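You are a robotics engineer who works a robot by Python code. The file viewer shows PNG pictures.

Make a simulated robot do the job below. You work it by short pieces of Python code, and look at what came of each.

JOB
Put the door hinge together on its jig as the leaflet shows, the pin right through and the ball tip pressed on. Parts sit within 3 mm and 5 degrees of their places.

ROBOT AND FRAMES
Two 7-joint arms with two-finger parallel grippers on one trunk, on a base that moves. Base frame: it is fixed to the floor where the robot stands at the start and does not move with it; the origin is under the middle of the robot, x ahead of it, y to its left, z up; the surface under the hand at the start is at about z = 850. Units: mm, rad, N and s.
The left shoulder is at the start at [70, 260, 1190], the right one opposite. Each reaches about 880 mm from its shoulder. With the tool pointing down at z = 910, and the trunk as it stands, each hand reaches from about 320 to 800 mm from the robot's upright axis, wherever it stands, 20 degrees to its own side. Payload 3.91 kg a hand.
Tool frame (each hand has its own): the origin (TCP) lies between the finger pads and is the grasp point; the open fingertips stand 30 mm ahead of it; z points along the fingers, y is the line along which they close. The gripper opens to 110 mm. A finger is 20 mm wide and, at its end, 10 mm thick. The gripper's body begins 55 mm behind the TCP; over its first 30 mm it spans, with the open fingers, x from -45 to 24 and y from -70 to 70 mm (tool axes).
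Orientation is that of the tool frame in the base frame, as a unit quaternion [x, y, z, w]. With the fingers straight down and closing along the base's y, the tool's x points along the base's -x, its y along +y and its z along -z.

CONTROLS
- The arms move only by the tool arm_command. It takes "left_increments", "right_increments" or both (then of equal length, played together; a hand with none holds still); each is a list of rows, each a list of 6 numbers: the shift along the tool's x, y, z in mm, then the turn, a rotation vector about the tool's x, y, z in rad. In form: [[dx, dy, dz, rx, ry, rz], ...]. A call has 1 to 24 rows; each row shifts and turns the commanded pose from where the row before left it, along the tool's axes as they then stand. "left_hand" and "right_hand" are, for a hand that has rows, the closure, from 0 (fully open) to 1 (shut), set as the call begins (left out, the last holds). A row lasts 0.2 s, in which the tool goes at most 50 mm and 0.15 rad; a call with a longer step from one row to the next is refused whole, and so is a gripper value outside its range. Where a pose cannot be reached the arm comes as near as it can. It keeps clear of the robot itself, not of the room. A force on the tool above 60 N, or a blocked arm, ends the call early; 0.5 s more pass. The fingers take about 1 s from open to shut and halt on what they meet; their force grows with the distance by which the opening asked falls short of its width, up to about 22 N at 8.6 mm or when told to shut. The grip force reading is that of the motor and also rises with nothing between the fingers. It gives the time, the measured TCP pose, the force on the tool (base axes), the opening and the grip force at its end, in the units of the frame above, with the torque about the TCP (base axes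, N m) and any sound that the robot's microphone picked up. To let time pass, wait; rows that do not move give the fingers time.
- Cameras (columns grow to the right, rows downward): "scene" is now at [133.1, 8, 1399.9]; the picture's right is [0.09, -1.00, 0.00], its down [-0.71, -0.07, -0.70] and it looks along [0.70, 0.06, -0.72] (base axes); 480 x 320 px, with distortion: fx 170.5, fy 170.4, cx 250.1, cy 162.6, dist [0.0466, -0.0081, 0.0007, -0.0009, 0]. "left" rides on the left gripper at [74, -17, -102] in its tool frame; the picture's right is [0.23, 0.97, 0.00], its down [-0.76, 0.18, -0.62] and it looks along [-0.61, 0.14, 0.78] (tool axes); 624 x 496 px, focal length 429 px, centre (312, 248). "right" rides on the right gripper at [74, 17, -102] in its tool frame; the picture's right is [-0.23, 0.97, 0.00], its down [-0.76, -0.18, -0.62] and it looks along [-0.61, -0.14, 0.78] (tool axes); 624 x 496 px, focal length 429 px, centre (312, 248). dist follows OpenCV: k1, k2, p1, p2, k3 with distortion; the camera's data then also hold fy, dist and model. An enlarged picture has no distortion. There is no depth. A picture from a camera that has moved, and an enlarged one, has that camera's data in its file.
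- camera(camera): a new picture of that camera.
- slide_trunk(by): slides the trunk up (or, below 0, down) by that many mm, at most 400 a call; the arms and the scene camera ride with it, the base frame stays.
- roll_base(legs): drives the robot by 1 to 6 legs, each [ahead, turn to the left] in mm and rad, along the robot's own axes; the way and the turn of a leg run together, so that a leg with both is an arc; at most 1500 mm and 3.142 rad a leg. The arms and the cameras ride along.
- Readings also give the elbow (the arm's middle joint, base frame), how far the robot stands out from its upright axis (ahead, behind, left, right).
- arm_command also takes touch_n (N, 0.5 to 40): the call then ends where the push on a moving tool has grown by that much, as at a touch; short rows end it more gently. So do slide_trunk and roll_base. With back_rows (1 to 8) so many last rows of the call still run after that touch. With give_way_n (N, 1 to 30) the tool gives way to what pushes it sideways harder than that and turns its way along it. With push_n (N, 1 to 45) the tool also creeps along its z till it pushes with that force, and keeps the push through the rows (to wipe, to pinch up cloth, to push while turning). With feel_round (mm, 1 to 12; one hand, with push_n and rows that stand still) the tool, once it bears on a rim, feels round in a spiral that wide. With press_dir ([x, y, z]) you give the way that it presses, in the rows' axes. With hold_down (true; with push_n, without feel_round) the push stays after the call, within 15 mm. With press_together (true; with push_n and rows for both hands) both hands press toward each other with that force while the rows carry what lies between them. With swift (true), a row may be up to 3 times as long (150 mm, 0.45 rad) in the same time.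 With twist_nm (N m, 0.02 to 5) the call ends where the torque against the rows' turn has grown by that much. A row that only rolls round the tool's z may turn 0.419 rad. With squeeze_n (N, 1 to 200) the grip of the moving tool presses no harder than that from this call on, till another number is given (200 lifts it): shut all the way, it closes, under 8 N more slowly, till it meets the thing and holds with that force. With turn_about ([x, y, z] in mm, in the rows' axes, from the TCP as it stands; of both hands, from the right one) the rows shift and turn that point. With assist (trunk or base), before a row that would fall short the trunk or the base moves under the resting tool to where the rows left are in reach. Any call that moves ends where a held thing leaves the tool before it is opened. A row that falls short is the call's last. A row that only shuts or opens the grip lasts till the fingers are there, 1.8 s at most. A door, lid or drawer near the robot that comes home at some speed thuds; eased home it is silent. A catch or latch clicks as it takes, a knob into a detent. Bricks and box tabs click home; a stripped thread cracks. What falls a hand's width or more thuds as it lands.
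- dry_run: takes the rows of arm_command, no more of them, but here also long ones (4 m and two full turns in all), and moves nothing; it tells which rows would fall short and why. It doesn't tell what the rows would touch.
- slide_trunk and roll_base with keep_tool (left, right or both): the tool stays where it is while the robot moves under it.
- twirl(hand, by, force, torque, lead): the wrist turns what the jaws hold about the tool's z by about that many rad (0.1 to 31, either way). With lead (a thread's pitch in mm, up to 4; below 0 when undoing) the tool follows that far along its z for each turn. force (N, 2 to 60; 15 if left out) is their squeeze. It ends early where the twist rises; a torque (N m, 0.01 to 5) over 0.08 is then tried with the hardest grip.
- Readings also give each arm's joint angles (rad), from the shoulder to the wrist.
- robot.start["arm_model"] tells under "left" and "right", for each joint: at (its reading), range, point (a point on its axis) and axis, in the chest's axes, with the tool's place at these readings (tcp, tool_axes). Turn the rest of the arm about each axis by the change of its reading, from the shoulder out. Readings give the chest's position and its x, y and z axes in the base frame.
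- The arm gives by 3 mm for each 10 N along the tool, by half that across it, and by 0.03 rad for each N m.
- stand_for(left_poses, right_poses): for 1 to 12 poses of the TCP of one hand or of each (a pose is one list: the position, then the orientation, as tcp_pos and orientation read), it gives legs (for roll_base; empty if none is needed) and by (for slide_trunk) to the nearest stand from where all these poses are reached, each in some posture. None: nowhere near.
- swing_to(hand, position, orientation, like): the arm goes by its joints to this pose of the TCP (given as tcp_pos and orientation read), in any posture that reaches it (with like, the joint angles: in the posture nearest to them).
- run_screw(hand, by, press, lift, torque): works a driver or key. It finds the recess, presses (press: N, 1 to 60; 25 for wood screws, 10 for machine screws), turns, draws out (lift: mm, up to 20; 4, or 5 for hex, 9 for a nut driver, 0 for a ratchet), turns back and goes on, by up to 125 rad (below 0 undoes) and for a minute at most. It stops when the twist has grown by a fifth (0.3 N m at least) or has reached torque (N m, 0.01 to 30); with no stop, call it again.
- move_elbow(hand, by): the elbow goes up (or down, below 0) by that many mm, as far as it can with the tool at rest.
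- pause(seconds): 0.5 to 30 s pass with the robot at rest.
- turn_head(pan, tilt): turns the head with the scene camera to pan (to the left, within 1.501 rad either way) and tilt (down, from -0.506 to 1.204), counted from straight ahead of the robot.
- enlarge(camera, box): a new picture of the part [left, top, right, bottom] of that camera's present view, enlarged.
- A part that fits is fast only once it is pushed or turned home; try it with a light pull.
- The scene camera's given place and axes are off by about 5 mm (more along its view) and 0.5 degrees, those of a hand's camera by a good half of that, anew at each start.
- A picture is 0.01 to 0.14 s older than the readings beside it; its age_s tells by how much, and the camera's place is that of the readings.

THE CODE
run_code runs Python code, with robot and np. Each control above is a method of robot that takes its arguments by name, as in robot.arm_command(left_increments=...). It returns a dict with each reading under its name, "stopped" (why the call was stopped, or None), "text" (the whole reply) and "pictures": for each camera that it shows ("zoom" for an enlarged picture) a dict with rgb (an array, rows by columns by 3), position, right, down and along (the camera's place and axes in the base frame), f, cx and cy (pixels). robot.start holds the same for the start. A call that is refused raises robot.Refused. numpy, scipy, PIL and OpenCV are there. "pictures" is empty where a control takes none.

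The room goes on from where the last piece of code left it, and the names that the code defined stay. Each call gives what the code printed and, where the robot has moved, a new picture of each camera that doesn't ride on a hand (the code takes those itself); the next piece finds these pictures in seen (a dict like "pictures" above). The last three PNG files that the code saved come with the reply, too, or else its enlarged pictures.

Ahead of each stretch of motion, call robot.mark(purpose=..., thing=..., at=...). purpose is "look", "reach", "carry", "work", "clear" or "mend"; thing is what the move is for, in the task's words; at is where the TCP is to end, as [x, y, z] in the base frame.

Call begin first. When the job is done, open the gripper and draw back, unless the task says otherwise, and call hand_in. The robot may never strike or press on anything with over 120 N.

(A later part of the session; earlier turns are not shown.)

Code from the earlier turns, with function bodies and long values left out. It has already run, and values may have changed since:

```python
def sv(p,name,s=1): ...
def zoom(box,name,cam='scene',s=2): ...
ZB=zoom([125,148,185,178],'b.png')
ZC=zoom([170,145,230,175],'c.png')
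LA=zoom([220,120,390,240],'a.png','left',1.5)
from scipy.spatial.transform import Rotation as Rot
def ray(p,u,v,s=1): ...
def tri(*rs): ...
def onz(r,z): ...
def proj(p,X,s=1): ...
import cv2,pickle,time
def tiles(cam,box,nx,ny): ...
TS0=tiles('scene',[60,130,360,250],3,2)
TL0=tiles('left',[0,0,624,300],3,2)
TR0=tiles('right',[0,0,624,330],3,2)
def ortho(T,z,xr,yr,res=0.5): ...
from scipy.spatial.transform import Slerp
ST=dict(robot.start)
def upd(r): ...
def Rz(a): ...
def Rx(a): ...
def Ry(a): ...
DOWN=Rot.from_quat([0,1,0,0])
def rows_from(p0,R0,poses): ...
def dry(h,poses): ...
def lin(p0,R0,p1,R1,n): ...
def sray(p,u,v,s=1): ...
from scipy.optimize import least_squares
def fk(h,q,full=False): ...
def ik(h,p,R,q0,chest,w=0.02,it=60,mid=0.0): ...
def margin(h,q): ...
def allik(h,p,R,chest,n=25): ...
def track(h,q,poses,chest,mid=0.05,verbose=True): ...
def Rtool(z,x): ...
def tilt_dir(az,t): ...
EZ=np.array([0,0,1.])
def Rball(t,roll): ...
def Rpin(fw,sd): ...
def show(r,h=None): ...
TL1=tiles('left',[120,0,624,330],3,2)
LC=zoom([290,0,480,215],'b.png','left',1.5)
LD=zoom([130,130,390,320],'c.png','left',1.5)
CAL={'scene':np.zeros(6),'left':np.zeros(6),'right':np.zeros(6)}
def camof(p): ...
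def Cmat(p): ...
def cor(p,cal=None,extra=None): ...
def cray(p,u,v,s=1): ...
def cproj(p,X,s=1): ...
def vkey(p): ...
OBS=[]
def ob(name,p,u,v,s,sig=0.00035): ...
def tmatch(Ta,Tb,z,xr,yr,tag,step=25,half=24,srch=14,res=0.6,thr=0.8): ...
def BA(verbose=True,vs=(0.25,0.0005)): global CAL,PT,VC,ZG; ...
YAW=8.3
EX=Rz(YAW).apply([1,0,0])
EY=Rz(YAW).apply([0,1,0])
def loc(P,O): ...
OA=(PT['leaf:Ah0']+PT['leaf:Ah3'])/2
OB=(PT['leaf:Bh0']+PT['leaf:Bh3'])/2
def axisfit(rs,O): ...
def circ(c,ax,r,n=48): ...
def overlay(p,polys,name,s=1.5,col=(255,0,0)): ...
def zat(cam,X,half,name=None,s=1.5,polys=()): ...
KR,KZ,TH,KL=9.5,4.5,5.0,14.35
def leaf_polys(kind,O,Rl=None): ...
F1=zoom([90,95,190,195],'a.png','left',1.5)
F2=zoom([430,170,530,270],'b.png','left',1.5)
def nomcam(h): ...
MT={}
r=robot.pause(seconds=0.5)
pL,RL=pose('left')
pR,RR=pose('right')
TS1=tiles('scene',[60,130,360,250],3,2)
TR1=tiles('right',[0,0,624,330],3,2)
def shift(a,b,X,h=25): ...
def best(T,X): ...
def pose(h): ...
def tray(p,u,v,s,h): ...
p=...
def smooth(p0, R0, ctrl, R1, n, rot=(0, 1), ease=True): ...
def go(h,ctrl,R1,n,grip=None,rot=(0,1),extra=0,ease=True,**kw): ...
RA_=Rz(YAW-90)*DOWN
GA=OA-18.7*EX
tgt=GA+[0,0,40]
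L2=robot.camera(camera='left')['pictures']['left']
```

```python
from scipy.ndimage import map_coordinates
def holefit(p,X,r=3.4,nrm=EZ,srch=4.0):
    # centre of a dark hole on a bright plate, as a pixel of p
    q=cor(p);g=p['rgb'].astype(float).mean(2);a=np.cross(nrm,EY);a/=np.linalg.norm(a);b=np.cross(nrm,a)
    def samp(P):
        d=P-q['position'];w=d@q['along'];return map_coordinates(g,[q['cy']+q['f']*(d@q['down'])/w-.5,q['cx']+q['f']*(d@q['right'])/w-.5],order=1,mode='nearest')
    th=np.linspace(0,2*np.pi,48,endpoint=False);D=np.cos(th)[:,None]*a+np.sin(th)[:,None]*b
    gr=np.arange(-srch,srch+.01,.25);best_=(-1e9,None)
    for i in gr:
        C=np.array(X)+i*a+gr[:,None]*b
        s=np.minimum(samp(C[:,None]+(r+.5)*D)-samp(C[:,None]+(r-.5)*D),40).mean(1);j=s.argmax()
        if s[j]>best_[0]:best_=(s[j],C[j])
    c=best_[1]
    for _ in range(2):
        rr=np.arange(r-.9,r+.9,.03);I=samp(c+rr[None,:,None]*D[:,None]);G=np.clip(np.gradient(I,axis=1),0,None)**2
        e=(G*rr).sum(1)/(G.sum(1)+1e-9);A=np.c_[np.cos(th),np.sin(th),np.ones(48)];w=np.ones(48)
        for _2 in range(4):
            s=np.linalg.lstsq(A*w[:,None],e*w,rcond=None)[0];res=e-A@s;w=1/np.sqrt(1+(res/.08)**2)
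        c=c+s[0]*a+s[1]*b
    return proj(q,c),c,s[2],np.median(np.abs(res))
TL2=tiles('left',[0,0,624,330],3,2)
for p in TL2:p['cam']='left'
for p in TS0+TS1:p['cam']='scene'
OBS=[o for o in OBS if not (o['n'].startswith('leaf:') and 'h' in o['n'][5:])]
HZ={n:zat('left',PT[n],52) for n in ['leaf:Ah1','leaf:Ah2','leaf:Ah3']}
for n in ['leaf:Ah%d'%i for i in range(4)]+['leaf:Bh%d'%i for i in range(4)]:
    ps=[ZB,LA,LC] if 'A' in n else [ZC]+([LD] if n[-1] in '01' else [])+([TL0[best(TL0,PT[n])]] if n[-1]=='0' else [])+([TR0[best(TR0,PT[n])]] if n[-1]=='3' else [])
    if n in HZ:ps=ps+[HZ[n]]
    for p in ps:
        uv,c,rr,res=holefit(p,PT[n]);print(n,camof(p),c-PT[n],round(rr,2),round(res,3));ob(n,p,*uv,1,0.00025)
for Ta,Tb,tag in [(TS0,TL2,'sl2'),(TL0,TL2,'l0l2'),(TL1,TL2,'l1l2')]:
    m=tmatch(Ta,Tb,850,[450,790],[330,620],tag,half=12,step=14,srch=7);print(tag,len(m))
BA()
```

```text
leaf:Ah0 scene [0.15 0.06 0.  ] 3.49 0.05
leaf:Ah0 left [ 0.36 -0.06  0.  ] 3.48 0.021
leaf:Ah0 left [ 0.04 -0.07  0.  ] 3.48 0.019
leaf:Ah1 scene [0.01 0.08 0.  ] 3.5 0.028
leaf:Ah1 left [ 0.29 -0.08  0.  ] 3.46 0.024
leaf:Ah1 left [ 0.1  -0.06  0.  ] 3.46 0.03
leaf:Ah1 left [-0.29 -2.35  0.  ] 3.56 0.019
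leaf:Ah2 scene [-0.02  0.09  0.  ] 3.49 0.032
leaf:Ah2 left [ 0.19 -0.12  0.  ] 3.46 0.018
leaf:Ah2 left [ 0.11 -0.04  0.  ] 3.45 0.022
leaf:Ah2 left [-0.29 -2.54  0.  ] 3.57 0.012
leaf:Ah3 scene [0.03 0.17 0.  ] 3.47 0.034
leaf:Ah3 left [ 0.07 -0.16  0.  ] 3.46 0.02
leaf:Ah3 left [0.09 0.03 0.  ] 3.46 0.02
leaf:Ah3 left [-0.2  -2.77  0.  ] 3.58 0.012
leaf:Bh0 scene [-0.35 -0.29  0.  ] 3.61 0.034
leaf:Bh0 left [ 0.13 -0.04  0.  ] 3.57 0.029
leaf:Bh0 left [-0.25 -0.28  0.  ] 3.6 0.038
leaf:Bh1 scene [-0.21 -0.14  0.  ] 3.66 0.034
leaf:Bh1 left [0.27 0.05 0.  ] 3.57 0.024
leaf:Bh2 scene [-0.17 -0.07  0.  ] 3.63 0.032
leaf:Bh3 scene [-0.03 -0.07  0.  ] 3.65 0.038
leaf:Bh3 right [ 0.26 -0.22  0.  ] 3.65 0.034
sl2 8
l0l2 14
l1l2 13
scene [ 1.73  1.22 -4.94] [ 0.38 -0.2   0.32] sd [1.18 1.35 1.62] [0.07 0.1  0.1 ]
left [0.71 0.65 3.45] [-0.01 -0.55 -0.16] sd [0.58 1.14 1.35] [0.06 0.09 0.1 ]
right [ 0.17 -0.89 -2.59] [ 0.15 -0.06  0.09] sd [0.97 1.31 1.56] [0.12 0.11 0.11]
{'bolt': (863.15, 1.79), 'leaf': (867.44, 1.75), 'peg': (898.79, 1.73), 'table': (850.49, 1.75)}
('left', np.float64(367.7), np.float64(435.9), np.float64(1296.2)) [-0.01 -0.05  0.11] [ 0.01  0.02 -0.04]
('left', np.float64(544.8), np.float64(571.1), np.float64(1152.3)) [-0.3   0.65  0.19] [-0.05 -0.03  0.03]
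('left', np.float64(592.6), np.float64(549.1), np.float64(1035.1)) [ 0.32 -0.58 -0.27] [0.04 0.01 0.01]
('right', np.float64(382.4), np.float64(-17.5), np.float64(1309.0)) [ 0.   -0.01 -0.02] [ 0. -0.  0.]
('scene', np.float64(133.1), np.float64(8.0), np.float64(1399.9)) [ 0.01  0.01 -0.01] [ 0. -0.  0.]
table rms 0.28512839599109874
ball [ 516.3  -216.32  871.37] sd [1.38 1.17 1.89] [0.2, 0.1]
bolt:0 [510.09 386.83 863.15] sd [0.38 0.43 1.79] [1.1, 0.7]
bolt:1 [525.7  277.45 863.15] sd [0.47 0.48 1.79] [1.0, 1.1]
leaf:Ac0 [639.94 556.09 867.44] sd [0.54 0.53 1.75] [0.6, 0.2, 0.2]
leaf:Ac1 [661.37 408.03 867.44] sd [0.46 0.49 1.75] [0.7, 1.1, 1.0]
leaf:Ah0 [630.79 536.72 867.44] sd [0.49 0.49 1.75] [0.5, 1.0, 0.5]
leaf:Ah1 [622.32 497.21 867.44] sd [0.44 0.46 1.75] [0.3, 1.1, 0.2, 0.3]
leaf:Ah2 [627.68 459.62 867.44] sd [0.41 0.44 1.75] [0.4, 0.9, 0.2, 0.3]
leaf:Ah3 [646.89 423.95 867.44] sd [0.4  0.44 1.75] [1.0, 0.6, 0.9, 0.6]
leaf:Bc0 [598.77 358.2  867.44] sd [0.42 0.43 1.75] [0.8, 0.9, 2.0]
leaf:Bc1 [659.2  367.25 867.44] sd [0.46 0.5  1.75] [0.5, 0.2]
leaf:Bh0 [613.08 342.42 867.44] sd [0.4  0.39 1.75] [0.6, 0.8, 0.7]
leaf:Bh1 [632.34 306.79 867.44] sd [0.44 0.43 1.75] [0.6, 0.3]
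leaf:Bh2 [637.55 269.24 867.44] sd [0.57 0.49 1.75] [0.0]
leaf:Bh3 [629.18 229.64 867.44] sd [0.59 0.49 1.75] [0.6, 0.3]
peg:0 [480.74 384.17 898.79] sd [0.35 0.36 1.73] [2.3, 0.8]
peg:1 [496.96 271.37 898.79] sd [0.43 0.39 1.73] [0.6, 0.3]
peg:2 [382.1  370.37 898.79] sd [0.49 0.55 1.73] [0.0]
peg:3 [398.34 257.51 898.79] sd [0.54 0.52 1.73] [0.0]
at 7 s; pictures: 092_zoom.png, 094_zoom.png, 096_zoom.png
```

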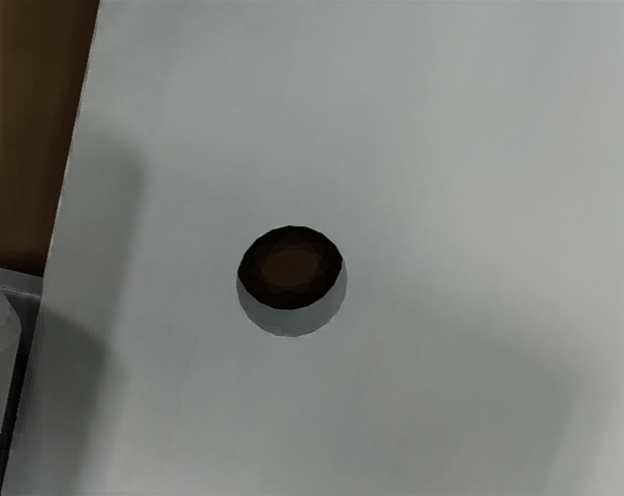

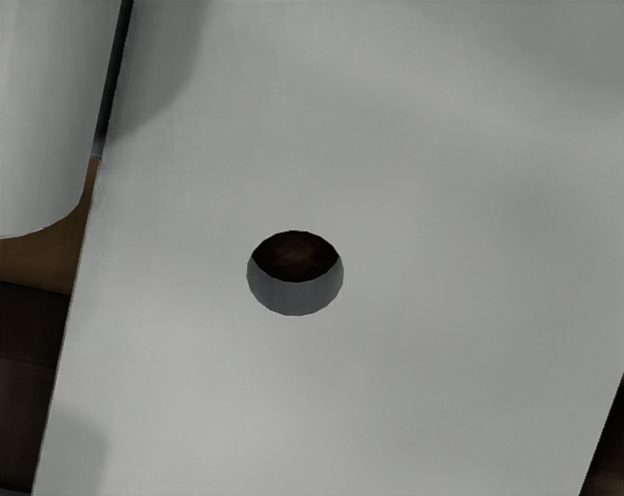

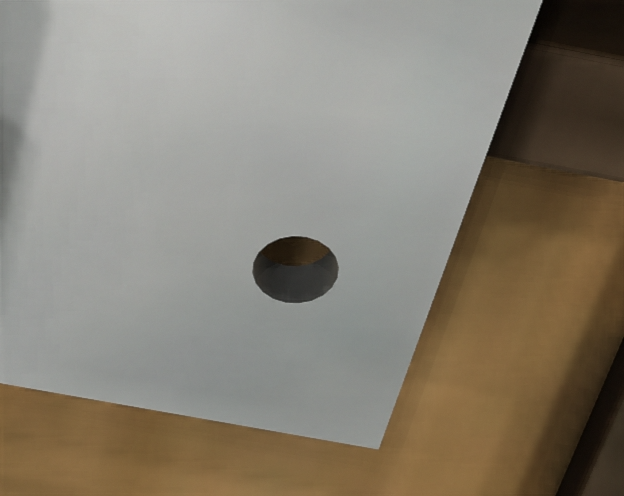

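```python
BA(vs=(1.2,0.0005))
for k in VC:
    M=[o['M'] for o in OBS if o['key']==k][0];print(k,'base shift',M@VC[k][:3])
F3=zoom([130,100,230,200],'a.png','left',1.5);F4=zoom([390,160,490,260],'b.png','left',1.5);F3['cam']=F4['cam']='left'
```

```text
scene [ 1.87  0.42 -3.4 ] [ 0.37 -0.31  0.22] sd [1.79 1.74 2.44] [0.07 0.11 0.1 ]
left [-0.09  0.82  3.18] [ 0.07 -0.4  -0.26] sd [1.12 1.37 1.65] [0.06 0.1  0.11]
right [ 0.59 -0.31 -1.49] [ 0.14  0.04 -0.02] sd [1.56 1.49 1.9 ] [0.12 0.11 0.11]
{'bolt': (863.43, 2.22), 'leaf': (867.72, 2.16), 'peg': (899.08, 2.09), 'table': (850.84, 2.19)}
('left', np.float64(367.7), np.float64(435.9), np.float64(1296.2)) [0.08 0.08 0.63] [-0.    0.02 -0.04]
('left', np.float64(544.8), np.float64(571.1), np.float64(1152.3)) [-0.55  0.99  0.32] [-0.01 -0.02  0.03]
('left', np.float64(592.6), np.float64(549.1), np.float64(1035.1)) [ 0.44 -0.77 -0.45] [ 0.01 -0.01  0.01]
('right', np.float64(382.4), np.float64(-17.5), np.float64(1309.0)) [ 0.21 -0.11 -0.24] [ 0.  0. -0.]
('scene', np.float64(133.1), np.float64(8.0), np.float64(1399.9)) [ 0.3   0.07 -0.2 ] [ 0. -0.  0.]
table rms 0.2814949215818133
ball [ 517.7  -215.21  871.71] sd [1.65 2.26 2.28] [0.2, 0.2]
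bolt:0 [509.96 386.94 863.43] sd [1.01 1.01 2.22] [1.3, 0.8]
bolt:1 [525.9  277.81 863.43] sd [1.03 1.03 2.22] [1.1, 1.5]
leaf:Ac0 [639.25 556.38 867.72] sd [1.21 1.32 2.16] [0.6, 0.3, 0.2]
leaf:Ac1 [661.   408.54 867.72] sd [1.17 1.09 2.16] [0.7, 1.1, 0.9]
leaf:Ah0 [630.14 536.98 867.72] sd [1.17 1.26 2.16] [0.6, 0.9, 0.4]
leaf:Ah1 [621.76 497.49 867.72] sd [1.13 1.18 2.16] [0.4, 1.0, 0.7, 0.6]
leaf:Ah2 [627.22 459.94 867.72] sd [1.12 1.11 2.16] [0.7, 0.7, 0.3, 0.3]
leaf:Ah3 [646.51 424.38 867.72] sd [1.13 1.08 2.16] [1.2, 0.3, 0.7, 0.6]
leaf:Bc0 [598.6  358.63 867.72] sd [1.06 1.01 2.16] [0.8, 0.9, 2.0]
leaf:Bc1 [658.94 367.83 867.72] sd [1.16 1.06 2.16] [0.5, 0.2]
leaf:Bh0 [612.94 342.91 867.72] sd [1.07 0.99 2.16] [0.5, 0.8, 0.7]
leaf:Bh1 [632.27 307.45 867.72] sd [1.1  1.01 2.16] [0.5, 0.2]
leaf:Bh2 [637.57 269.91 867.72] sd [1.16 1.04 2.16] [0.0]
leaf:Bh3 [629.31 230.35 867.72] sd [1.15 1.08 2.16] [0.6, 0.3]
peg:0 [480.77 384.17 899.08] sd [0.99 0.97 2.09] [1.8, 0.8]
peg:1 [497.25 271.62 899.08] sd [1.   0.96 2.09] [0.8, 0.5]
peg:2 [382.23 370.21 899.08] sd [1.09 1.03 2.09] [0.0]
peg:3 [398.73 257.57 899.08] sd [1.09 1.01 2.09] [0.0]
('left', np.float64(367.7), np.float64(435.9), np.float64(1296.2)) base shift [ 0.42  0.18 -0.45]
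('left', np.float64(544.8), np.float64(571.1), np.float64(1152.3)) base shift [-0.17 -1.11  0.37]
('left', np.float64(592.6), np.float64(549.1), np.float64(1035.1)) base shift [ 0.09  0.98 -0.13]
('right', np.float64(382.4), np.float64(-17.5), np.float64(1309.0)) base shift [-0.18  0.26  0.12]
('scene', np.float64(133.1), np.float64(8.0), np.float64(1399.9)) base shift [-0.16 -0.32  0.09]
at 7 s; pictures: a.png, b.png
```

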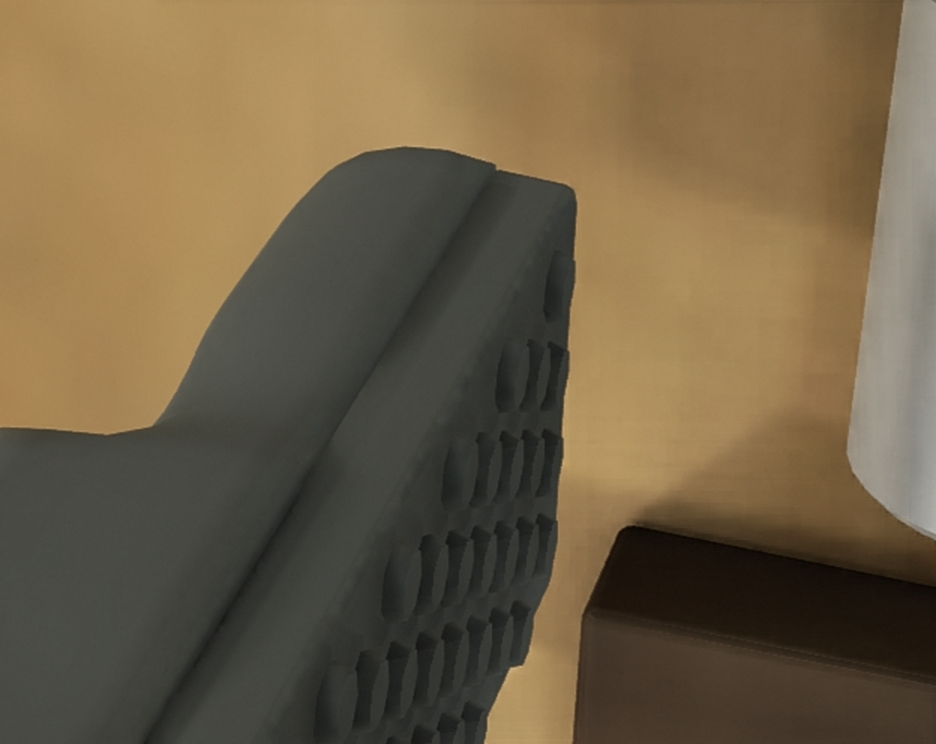

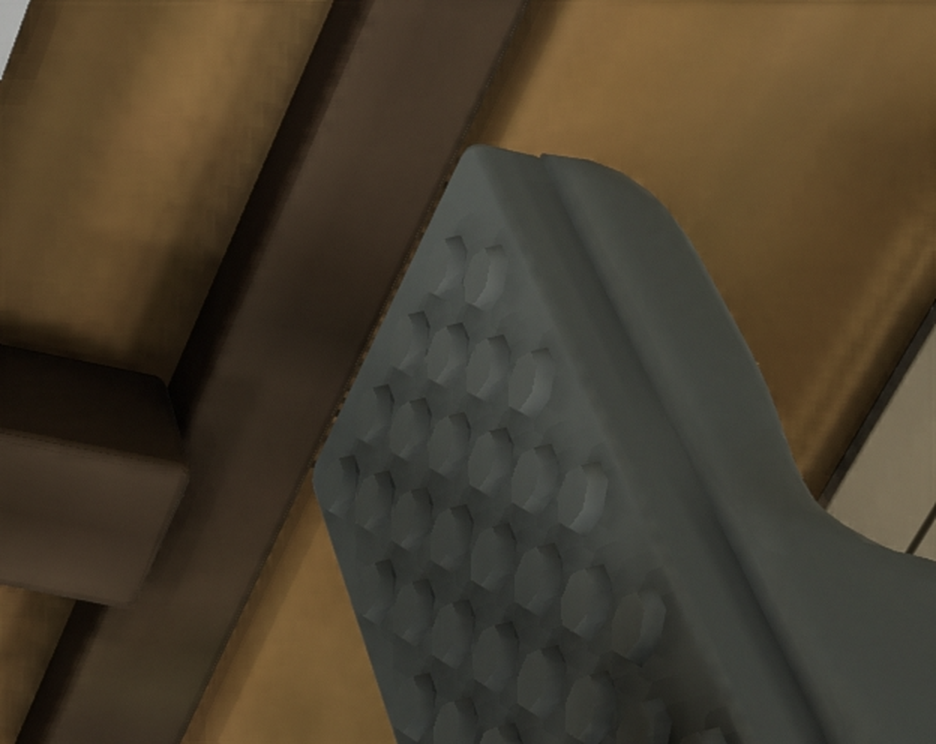

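```python
def tz(p,u,v,z=30,s=1.5,h='left'):
    o,d=tray(p,u,v,s,h);return o+d*(z-o[2])/d[2]
for a,b in [((F1,454,129),(F3,496,165)),((F1,540,150),(F3,577,186)),((F1,540,556),(F3,553,578)),((F2,521,141),(F4,541,154)),((F2,451,129),(F4,468,143)),((F2,274,458),(F4,311,474))]:
    A,B=tz(*a),tz(*b);print(A,B,B-A)
# leaf in the tool frame, from the holes' known pattern
def fitleaf(kind,items,h='left',T0=None,level=None):
    hi=-14 if kind=='A' else 14;H={0:[0,57,0],1:[hi,19,0],2:[hi,-19,0],3:[0,-57,0]}
    rs=[(np.array(H[k],float) if not hasattr(k,'__len__') else np.array(k,float),cray(p,u,v)) for k,p,u,v in items]
    def f(x):
        R=Rz(x[3]);out=[]
        for X,(o,d) in rs:
            e=R.apply(X)+x[:3]-o;out+=list(e-d*(e@d))
        return out
    s=least_squares(f,np.r_[T0,YAW]);return s.x,np.abs(s.fun).max()
it=[(int(n[-1]),HZ[n],*holefit(HZ[n],PT[n])[0]) for n in HZ]
it.append(([12,-75,0],HZ['leaf:Ah3'],379.5,449))
x,res=fitleaf('A',it,T0=OA);print(x,res)
pL,RL=pose('left');print('tcp',pL,'leaf origin from tcp (u,v,z)',loc(x[:3],pL))
```

```text
[ 10.55 -58.6   30.  ] [ 10.58 -44.65  30.  ] [ 0.04 13.95  0.  ]
[ 10.45 -55.11  30.  ] [ 10.44 -41.26  30.  ] [-0.01 13.85  0.  ]
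[ -9.03 -55.17  30.  ] [ -8.86 -41.2   30.  ] [ 0.17 13.96  0.  ]
[10.34 59.26 30.  ] [10.39 45.31 30.  ] [  0.05 -13.95   0.  ]
[10.18 55.8  30.  ] [10.15 41.81 30.  ] [ -0.03 -13.99   0.  ]
[-9.32 55.88 30.  ] [-8.97 41.8  30.  ] [  0.35 -14.08   0.  ]
[638.28 479.72 867.82   8.3 ] 0.02736151587615865
tcp [620.33 478.52 933.03] leaf origin from tcp (u,v,z) [ 17.94  -1.4  -65.21]
at 7 s; pictures: none, as the robot has not moved
```

```python
OA=x[:3].copy()
tgt=pL-1.0*EX-2.0*EY-39.0*EZ
robot.mark(purpose='reach',thing='three-knuckle hinge leaf',at=tgt.tolist())
go('left',[tgt+[0,0,25],tgt],RA_,4)
r=robot.arm_command(left_increments=[[0]*6],left_hand=1.0);show(r,'left')
L3=robot.camera(camera='left')['pictures']['left'];L3['cam']='left';overlay(L3,leaf_polys('A',OA),'a.png');
print(pose('left')[0])
S=zat('scene',OA+[-20,0,10],28,'b.png',2)
```

```text
t 8.6 stopped: None
left [619.2 479.1 893.4] [0.654, 0.756, 0.002, -0.002] F [0.4, -0.6, -0.4] T [0.02, -0.02, -0.03] open 82.0 grip 0.0 q [1.742, 0.644, -2.243, 0.993, -1.152, 0.412, 0.538]
left joints allow a turn about the tool's z of: [3.665, -2.618]
chest [0.9, -0.5, 1192.2] base [-2.4, -1.3, -0.004]
at [619.1  478.14 892.87] err [-0.53  1.75 -1.16] rot err deg [ 0.29 -0.07 -0.03]
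t 9.8 stopped: None
left [619.2 479.4 893.1] [0.654, 0.756, 0.001, -0.001] F [0.1, 0.4, 0.4] T [0.0, 0.03, 0.0] open 61.1 grip 21.7 q [1.74, 0.644, -2.243, 0.99, -1.152, 0.414, 0.534]
left joints allow a turn about the tool's z of: [3.665, -2.618]
chest [0.7, -0.7, 1192.2] base [-2.4, -1.3, -0.004]
[619.12 478.43 892.66]
at 10 s; pictures: scene, a.png, b.png
```

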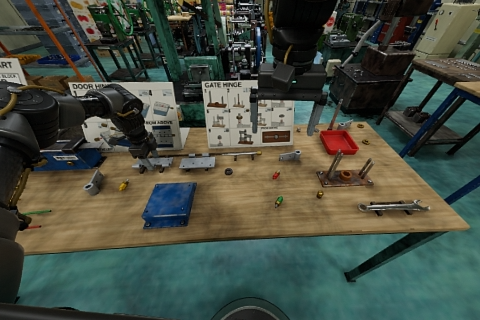

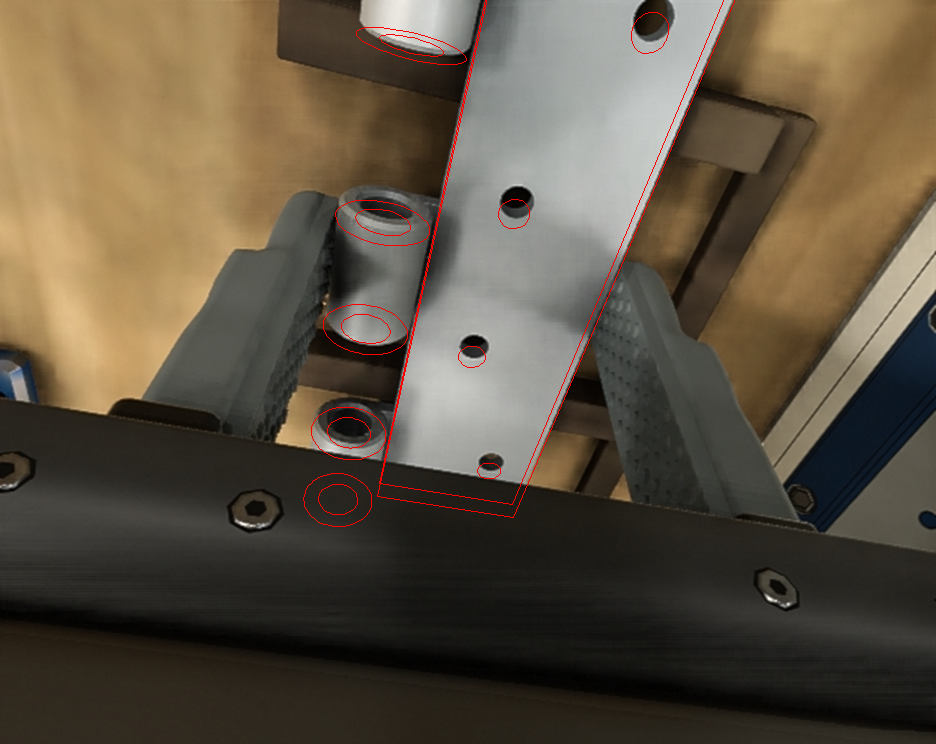

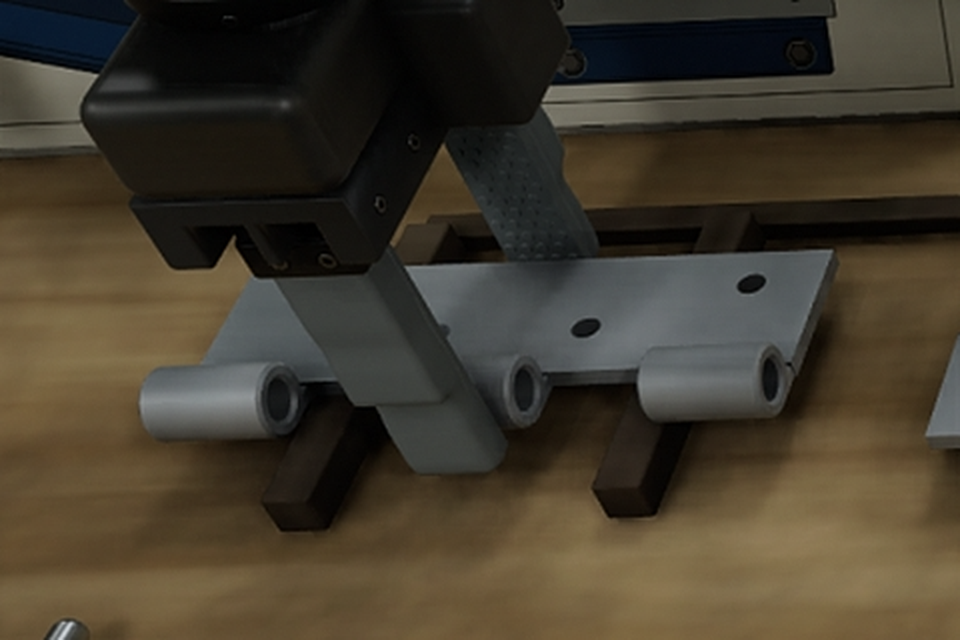

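```python
def toolof(p,h):
    R=Rot.from_matrix(Cmat(p)@MT[h].T);return np.array(p['position'])-R.apply(nomcam(h)),R
HL={'A':np.array([[0,57,0],[-14,19,0],[-14,-19,0],[0,-57,0.]]),'B':np.array([[0,57,0],[14,19,0],[14,-19,0],[0,-57,0.]])}
def fit6(rs,O,R,pr=0.02):
    def f(x):
        Rr=Rot.from_rotvec(x[3:])*R;out=[]
        for X,(o,d) in rs:
            e=Rr.apply(X)+x[:3]-o;out+=list((e-d*(e@d))/0.04)
        return np.r_[out,x[3:]/pr]
    s=least_squares(f,np.r_[O,0,0,0],x_scale=[1,1,1,.01,.01,.01]);return s.x[:3],Rot.from_rotvec(s.x[3:])*R,np.abs(s.fun[:-3]).max()*0.04
def leaf_seen(kind,O,R,cam='left',idx=(0,1,2,3),half=52,srch=4.5,pr=0.02):
    rs=[]
    for i in idx:
        X=R.apply(HL[kind][i])+O;z=zat(cam,X,half);uv,c,rr,res=holefit(z,X,3.5,R.apply(EZ),srch)
        print(' hole',i,c-X,round(rr,2),round(res,3))
        if res<0.09:rs.append((HL[kind][i],cray(z,*uv)))
    return rs,z
rs,z=leaf_seen('A',OA,Rz(YAW));O,R,res=fit6(rs,OA,Rz(YAW));P,Rt=toolof(z,'left')
print(O,np.degrees(R.as_rotvec()),res,'rel',loc(O,P))
INH=(Rt.inv().apply(O-P),Rt.inv()*R);print(INH[0])
sv(z,'a.png')
```

```text
hole 0 [-0.66  2.15  0.  ] 3.51 0.018
 hole 1 [-0.62  2.68  0.  ] 3.51 0.011
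 hole 2 [-0.76  3.14  0.  ] 3.51 0.012
 hole 3 [-1.06  3.55  0.  ] 3.51 0.011
[638.01 481.75 866.19] [-0.02  0.    8.19] 0.0032682974866204972 rel [ 19.17   0.56 -26.47]
[ 0.47 19.12 26.51]
at 10 s; pictures: a.png
```

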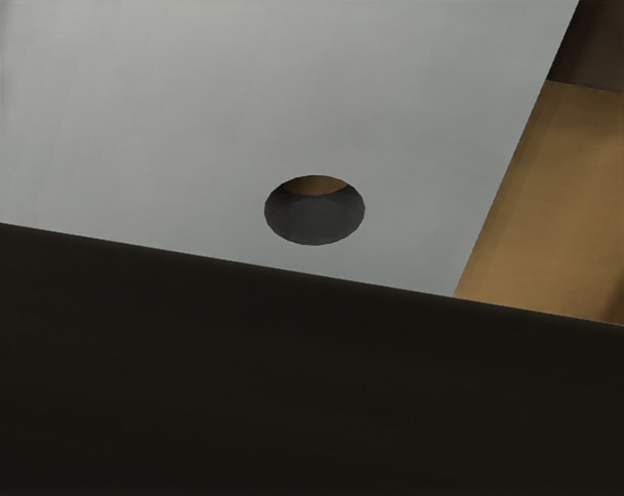

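```python
EST={}
def mv(h,dctrl,dR,n,grip=None,rot=(0,1),extra=0,ease=True,quiet=False,**kw):
    # relative move: control points as shifts in base axes, dR a turn in base axes
    _,R0=pose(h);p0=EST[h];R1=(dR*R0) if dR is not None else R0
    ps=smooth(p0,R0,[p0+np.array(c,float) for c in dctrl],R1,n,rot,ease);rows=rows_from(p0,R0,ps)+[[0.]*6]*extra
    a={h+'_increments':rows}
    if grip is not None:a[h+'_hand']=float(grip)
    r=robot.arm_command(**a,**kw);show(r,h);p,R=pose(h);EST[h]=ps[-1][0]
    print('est',EST[h],'cam-est',p-EST[h],'read-est',np.array(ST[h+'_tcp_pos'])-EST[h],'rot err deg',np.degrees((R*R1.inv()).as_rotvec()));return r
OA_BA=(PT['leaf:Ah0']+PT['leaf:Ah3'])/2;OJ=(PT['peg:0']+PT['peg:1'])/2
EST['left']=OA_BA-(O-P)
D=OJ+[0,0,4+TH]-OA_BA;print(D,EST['left'])
robot.mark(purpose='carry',thing='three-knuckle hinge leaf',at=(EST['left']+D).tolist())
mv('left',[[0,0,75],D+[0,0,35],D],Rz(0.1),10,extra=2)
L4=robot.camera(camera='left')['pictures']['left'];L4['cam']='left';sv(L4,'a.png',1.5)
P,Rt=pose('left');O=P+Rt.apply(INH[0]);R=Rt*INH[1]
Zh=zat('left',O+R.apply([0,57,0]),52,'b.png')
S=zat('scene',OJ+[-40,0,0],40,'c.png',2)
```

```text
[-149.32 -152.78   40.36] [619.44 477.36 894.19]
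t 12.3 stopped: None
left [471.1 326.  931.4] [0.654, 0.756, 0.001, -0.001] F [-1.1, -0.3, -4.1] T [0.0, -0.02, -0.01] open 61.1 grip 22.8 q [1.925, 0.787, -2.094, 2.021, -1.229, 0.106, 1.333]
left joints allow a turn about the tool's z of: [4.363, -1.571]
chest [0.8, -0.1, 1189.6] base [-2.4, -1.3, -0.004]
est [470.12 324.57 934.55] cam-est [ 0.29  0.69 -1.34] read-est [ 0.98  1.43 -3.15] rot err deg [-0.16  0.1  -0.05]
at 12 s; pictures: scene, a.png, b.png, c.png
```

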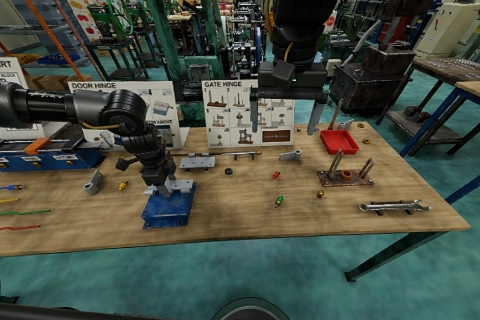

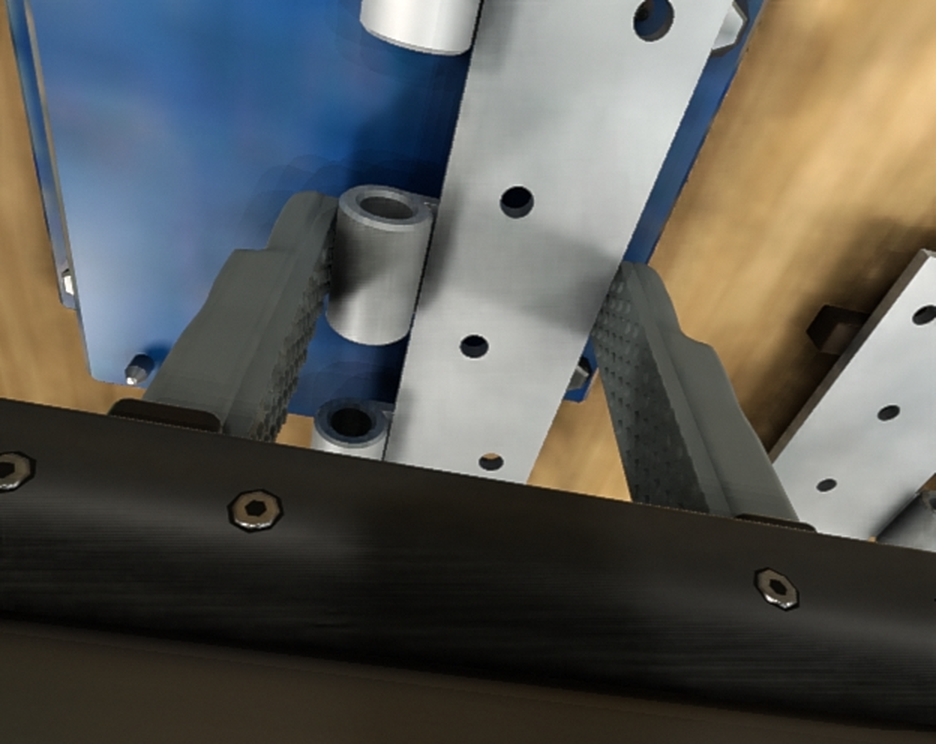

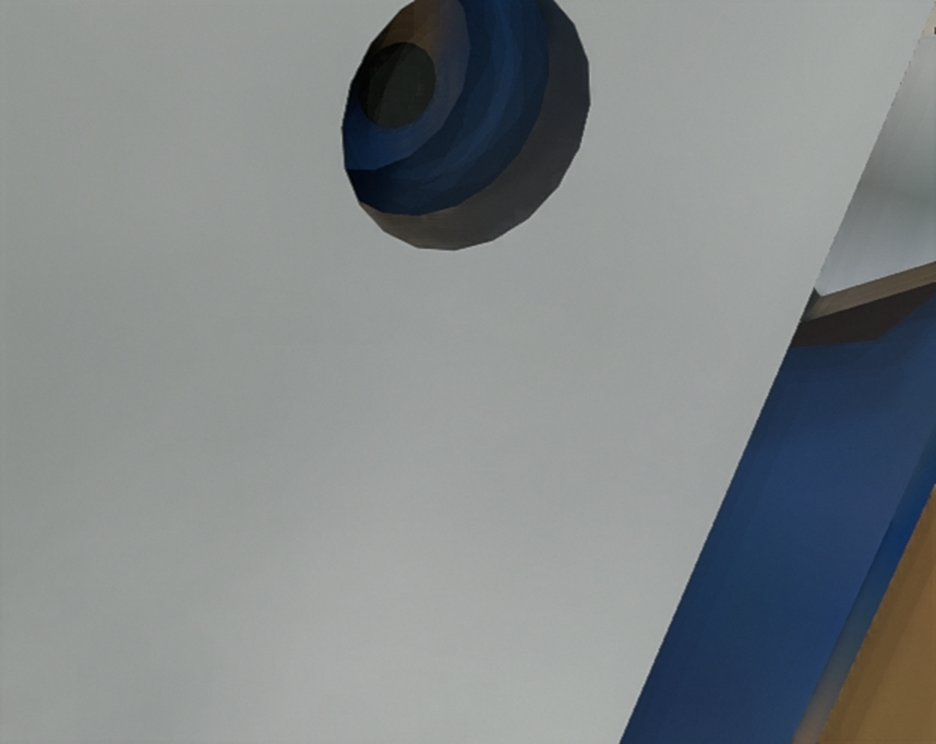

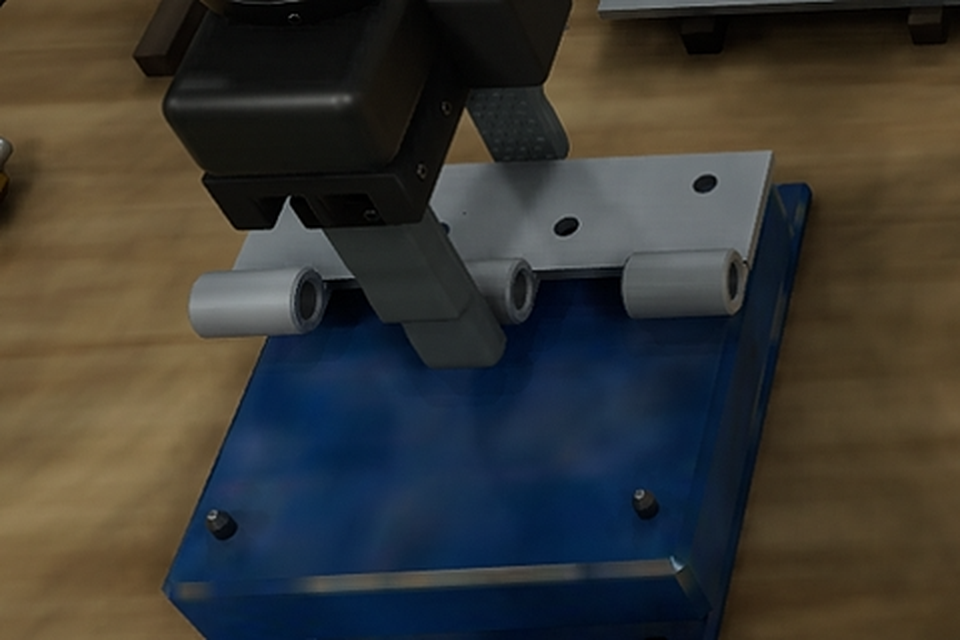

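```python
Zp=zat('left',PT['peg:3'],52,'a.png')
ob('peg:0',Zh,398,85,1.5)
for n in ['leaf:Bh1','leaf:Bh2','leaf:Bh3']:
    z=zat('left',PT[n],52);uv,c,rr,res=holefit(z,PT[n],3.55);print(n,c-PT[n],rr,res)
    if res<0.08: ob(n,z,*uv,1,.0003)
rs,z=leaf_seen('A',O,R);O2,R2,res=fit6(rs,O,R);print(Rt.inv().apply(O2-P),INH[0],np.degrees(R2.as_rotvec()))
print(cproj(Zp,PT['peg:3'],1.5))
```

```text
leaf:Bh1 [-0.87  0.26  0.  ] 3.7268920626458555 0.024750089706990108
leaf:Bh2 [-0.68  0.34  0.  ] 3.661964420276305 0.026870946353761305
leaf:Bh3 [-0.01 -0.37  0.  ] 3.6241060328948063 0.12145142198981285
 hole 0 [-0.   -0.02  0.  ] 3.55 0.015
 hole 1 [-0.   -0.01  0.  ] 3.55 0.013
 hole 2 [-0.   -0.01  0.  ] 3.55 0.011
 hole 3 [-0.02  0.03 -0.  ] 3.55 0.011
[ 0.45 19.11 26.53] [ 0.47 19.12 26.51] [-0.16  0.15  8.25]
[472.05 371.51]
at 12 s; pictures: a.png
```

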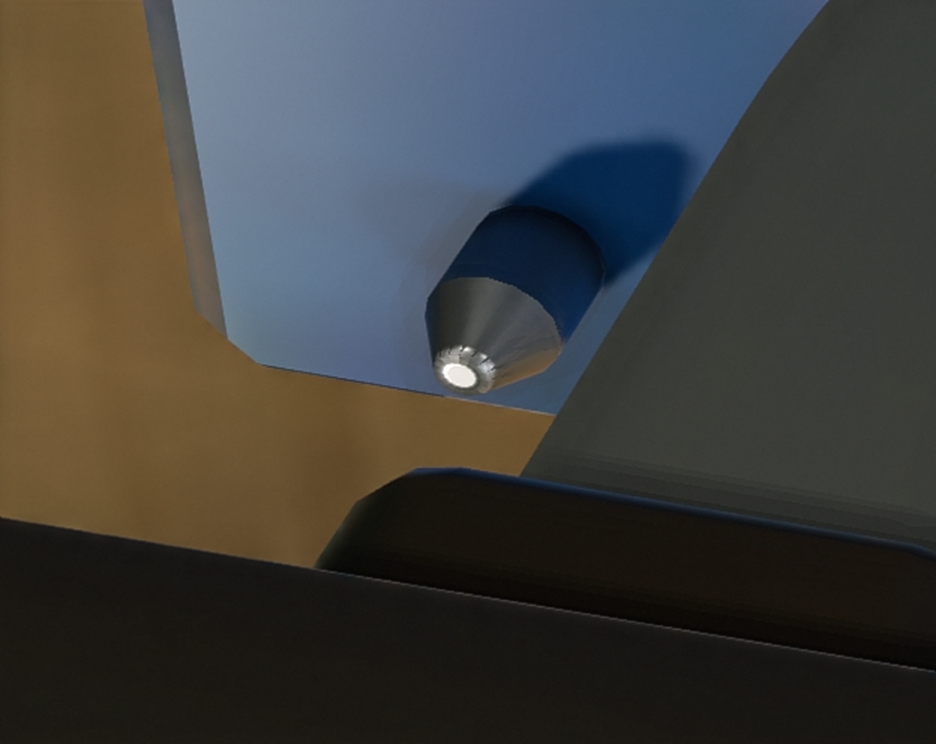

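```python
ob('peg:3',Zp,459.5,375,1.5)
BA(False,vs=(1.2,0.0005));print(ZG,CAL)
def vpose(p,h):
    # tool pose of a view, as the bundle adjustment has it (with the mount correction in force)
    P,Rt=toolof(p,h);return P+Cmat(p)@VC[vkey(p)][:3],Rt
P,Rt=pose('left');rs,z=leaf_seen('A',O,R);O2,R2,res=fit6(rs,O,R);INH=(Rt.inv().apply(O2-P),Rt.inv()*R2);print('in hand',INH[0])
Pv,_=vpose(L4,'left');Ov=Pv+Rt.apply(INH[0]);OJ=(PT['peg:0']+PT['peg:1'])/2
print('view shift',Pv-P,'leaf from pegs',loc(Ov,OJ))
for i,n in[(0,'peg:0'),(3,'peg:1')]:print(loc(Ov+R2.apply(HL['A'][i]),PT[n]))
for n in['peg:0','peg:1','peg:2','peg:3']:print(n,PT[n],loc(PT[n],OJ))
# scene check
for i in(2,3):
    X=Ov+R2.apply(HL['A'][i]);uv,c,rr,res=holefit(S,X,3.5);print('scene',loc(c,X),rr,res)
for n,u,v in[('peg:2',214,514),('peg:3',638,493)]:print(n,loc(onz(cray(S,u,v,2),PT[n][2]),PT[n]))
```

```text
{'bolt': np.float64(863.1042890573035), 'leaf': np.float64(867.4432644814648), 'peg': np.float64(899.2889265736586), 'table': np.float64(850.5672749324374)} {'scene': array([ 1.84,  0.44, -3.49,  0.01, -0.01,  0.  ]), 'left': array([-0.42,  0.89,  3.2 ,  0.  , -0.01, -0.  ]), 'right': array([ 0.55, -0.37, -1.45,  0.  ,  0.  , -0.  ])}
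 hole 0 [-0.15 -0.06  0.  ] 3.56 0.016
 hole 1 [-0.17 -0.07  0.  ] 3.55 0.011
 hole 2 [-0.17 -0.04  0.  ] 3.55 0.012
 hole 3 [-0.19  0.02  0.  ] 3.55 0.011
in hand [ 0.44 18.94 26.51]
view shift [ 0.01 -0.04  0.15] leaf from pegs [0.28 0.38 7.55]
[0.24 0.49 7.46]
[0.32 0.26 7.64]
peg:0 [480.75 384.32 899.29] [ 0.09 56.88  0.  ]
peg:1 [497.   271.72 899.29] [ -0.09 -56.88   0.  ]
peg:2 [381.9  370.02 899.29] [-99.8  57.    0. ]
peg:3 [398.24 257.29 899.29] [-99.9 -56.9   0. ]
scene [0.55 0.76 0.  ] 3.5116375693898068 0.040797686064281136
scene [0.51 0.77 0.  ] 3.5033470953287646 0.02689459721236953
peg:2 [ 0.39 -0.12  0.  ]
peg:3 [0.6  0.87 0.  ]
at 12 s; pictures: 147_zoom.png, 149_zoom.png, 151_zoom.png
```

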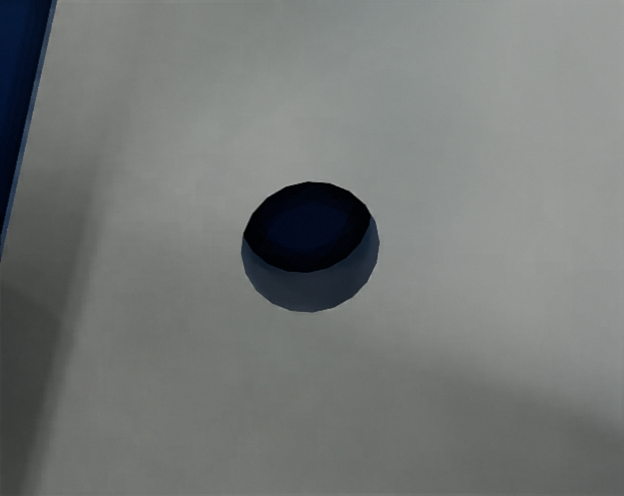

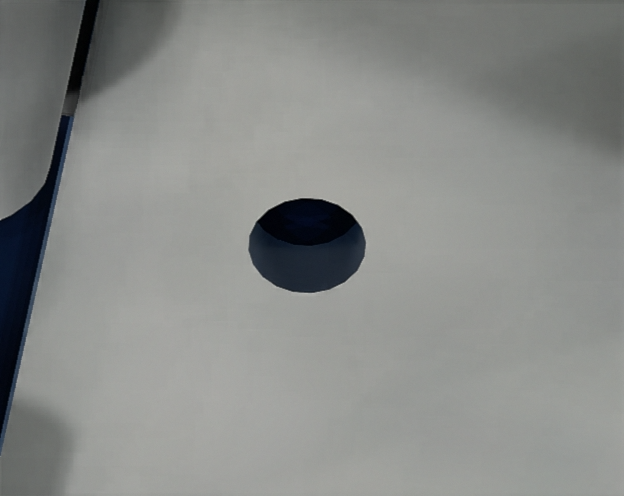

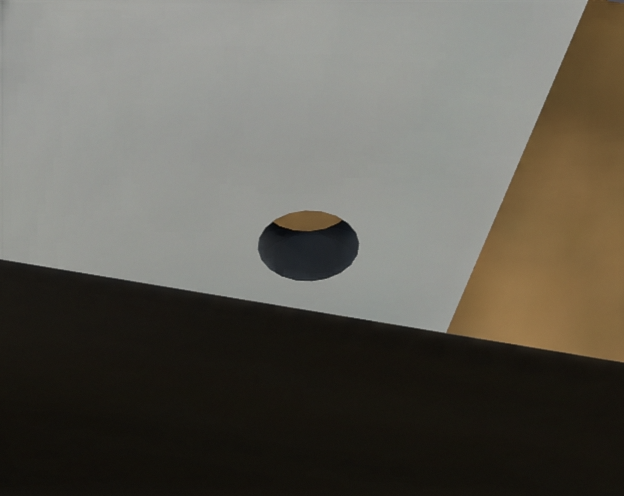

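```python
def steps(h,ds,grip=None,**kw):
    _,R0=pose(h);rows=[[float(v) for v in R0.inv().apply(d)]+[0.,0.,0.] for d in ds]
    a={h+'_increments':rows}
    if grip is not None:a[h+'_hand']=float(grip)
    r=robot.arm_command(**a,**kw);show(r,h);EST[h]=EST[h]+np.sum(ds,axis=0);print('cam pose',pose(h)[0],'est',EST[h]);return r
EST['left']=Pv
robot.mark(purpose='carry',thing='three-knuckle hinge leaf',at=(Pv+[-0.25,-0.4,-11.5]).tolist())
steps('left',[-0.3*EX-0.4*EY-2.5*EZ,-3.5*EZ,-3.5*EZ,-2.5*EZ,-1.5*EZ,-1.0*EZ],touch_n=8)
L5=robot.camera(camera='left')['pictures']['left'];L5['cam']='left';sv(L5,'a.png',1.5)
S=zat('scene',OJ+[-20,0,0],32,'b.png',2)
```

```text
t 13.7 stopped: None
left [470.5 326.  920.8] [0.653, 0.757, 0.003, -0.001] F [1.1, 1.3, 0.9] T [0.04, 0.07, 0.1] open 61.1 grip 21.7 q [1.895, 0.782, -2.098, 2.016, -1.215, 0.079, 1.333]
left joints allow a turn about the tool's z of: [4.363, -1.571]
chest [0.5, -0.0, 1189.6] base [-2.4, -1.3, -0.004]
cam pose [470.44 324.08 921.23] est [470.19 324.79 918.85]
at 14 s; pictures: scene, a.png, b.png
```

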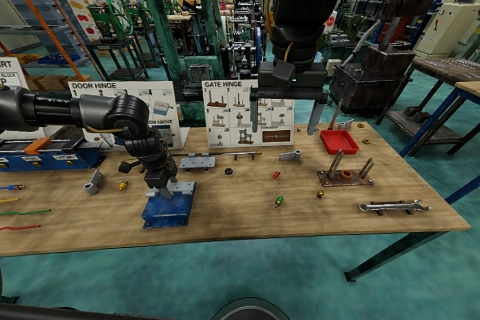

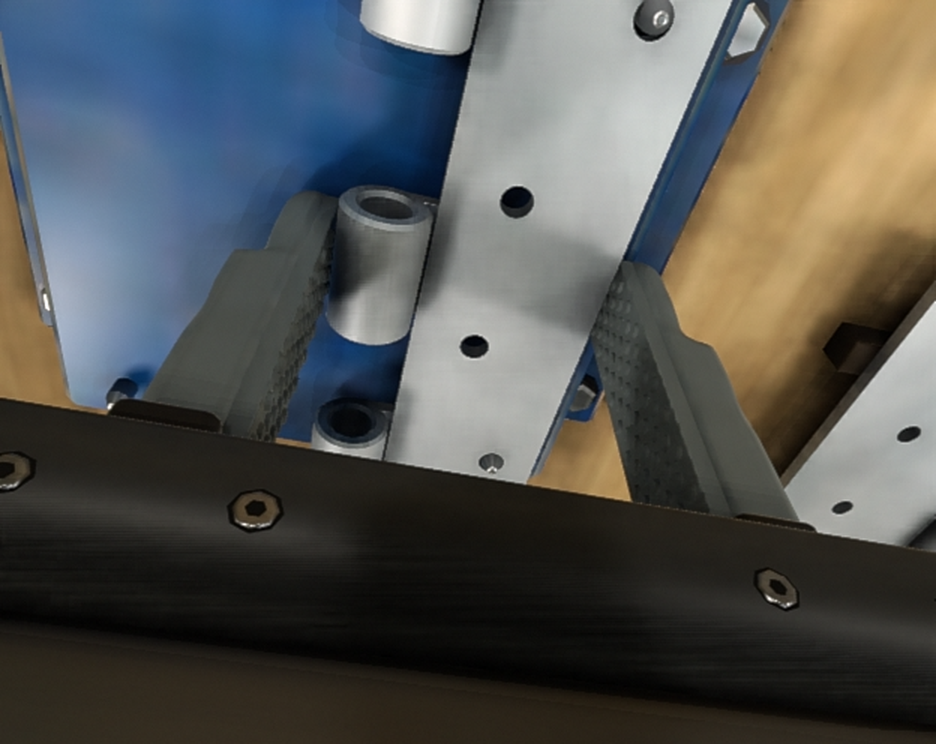

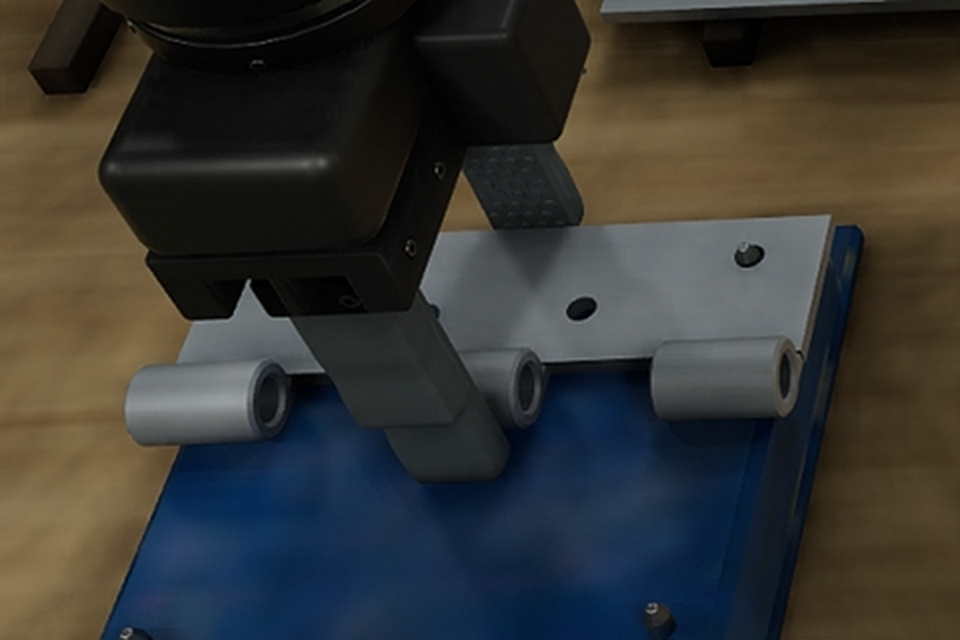

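```python
EST['left']=np.array([470.2,324.8,919.8])
robot.mark(purpose='clear',thing='three-knuckle hinge leaf',at=EST['left'].tolist())
r=robot.arm_command(left_increments=[[0]*6],left_hand=1-98/110);show(r,'left')
OB=(PT['leaf:Bh0']+PT['leaf:Bh3'])/2
RB_=Rz(YAW)*Ry(-4.2)*Rz(-90)*DOWN
GB=OB+28.7*EX+26.3*EY+(-5+3.75)*EZ-RB_.apply([0.6,0.2,30.5]);print(GB,RB_.apply([0,0,1]))
D=GB+[0,0,33]-EST['left']
robot.mark(purpose='reach',thing='two-knuckle hinge leaf',at=(EST['left']+D).tolist())
mv('left',[[0,0,60],D+[0,0,40],D],RB_*pose('left')[1].inv(),8,rot=(0.15,1))
L6=robot.camera(camera='left')['pictures']['left'];L6['cam']='left';overlay(L6,leaf_polys('B',OB),'a.png')
S=zat('scene',OJ+[-30,0,0],34,'b.png',2)
```

```text
t 14.9 stopped: None
left [470.8 324.4 919.3] [0.654, 0.757, 0.002, -0.001] F [-0.2, -0.3, 0.8] T [-0.01, 0.02, 0.0] open 98.3 grip 0.1 q [1.894, 0.78, -2.096, 2.012, -1.215, 0.082, 1.332]
left joints allow a turn about the tool's z of: [4.363, -1.571]
chest [0.4, -0.2, 1189.6] base [-2.4, -1.3, -0.004]
[643.27 315.85 896.6 ] [ 0.07  0.01 -1.  ]
t 17.1 stopped: None
left [644.4 317.8 929.6] [0.654, 0.755, 0.028, 0.023] F [0.1, -0.7, 1.1] T [0.0, 0.01, 0.02] open 98.3 grip 0.1 q [1.808, 0.471, -2.128, 1.236, -1.168, 0.284, 0.925]
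left joints allow a turn about the tool's z of: [4.014, -2.094]
chest [-0.0, -0.2, 1191.5] base [-2.4, -1.3, -0.004]
est [643.27 315.85 929.6 ] cam-est [-0.11 -0.79 -0.35] read-est [1.13 1.95 0.  ] rot err deg [0.02 0.08 0.04]
at 17 s; pictures: scene, a.png, b.png
```

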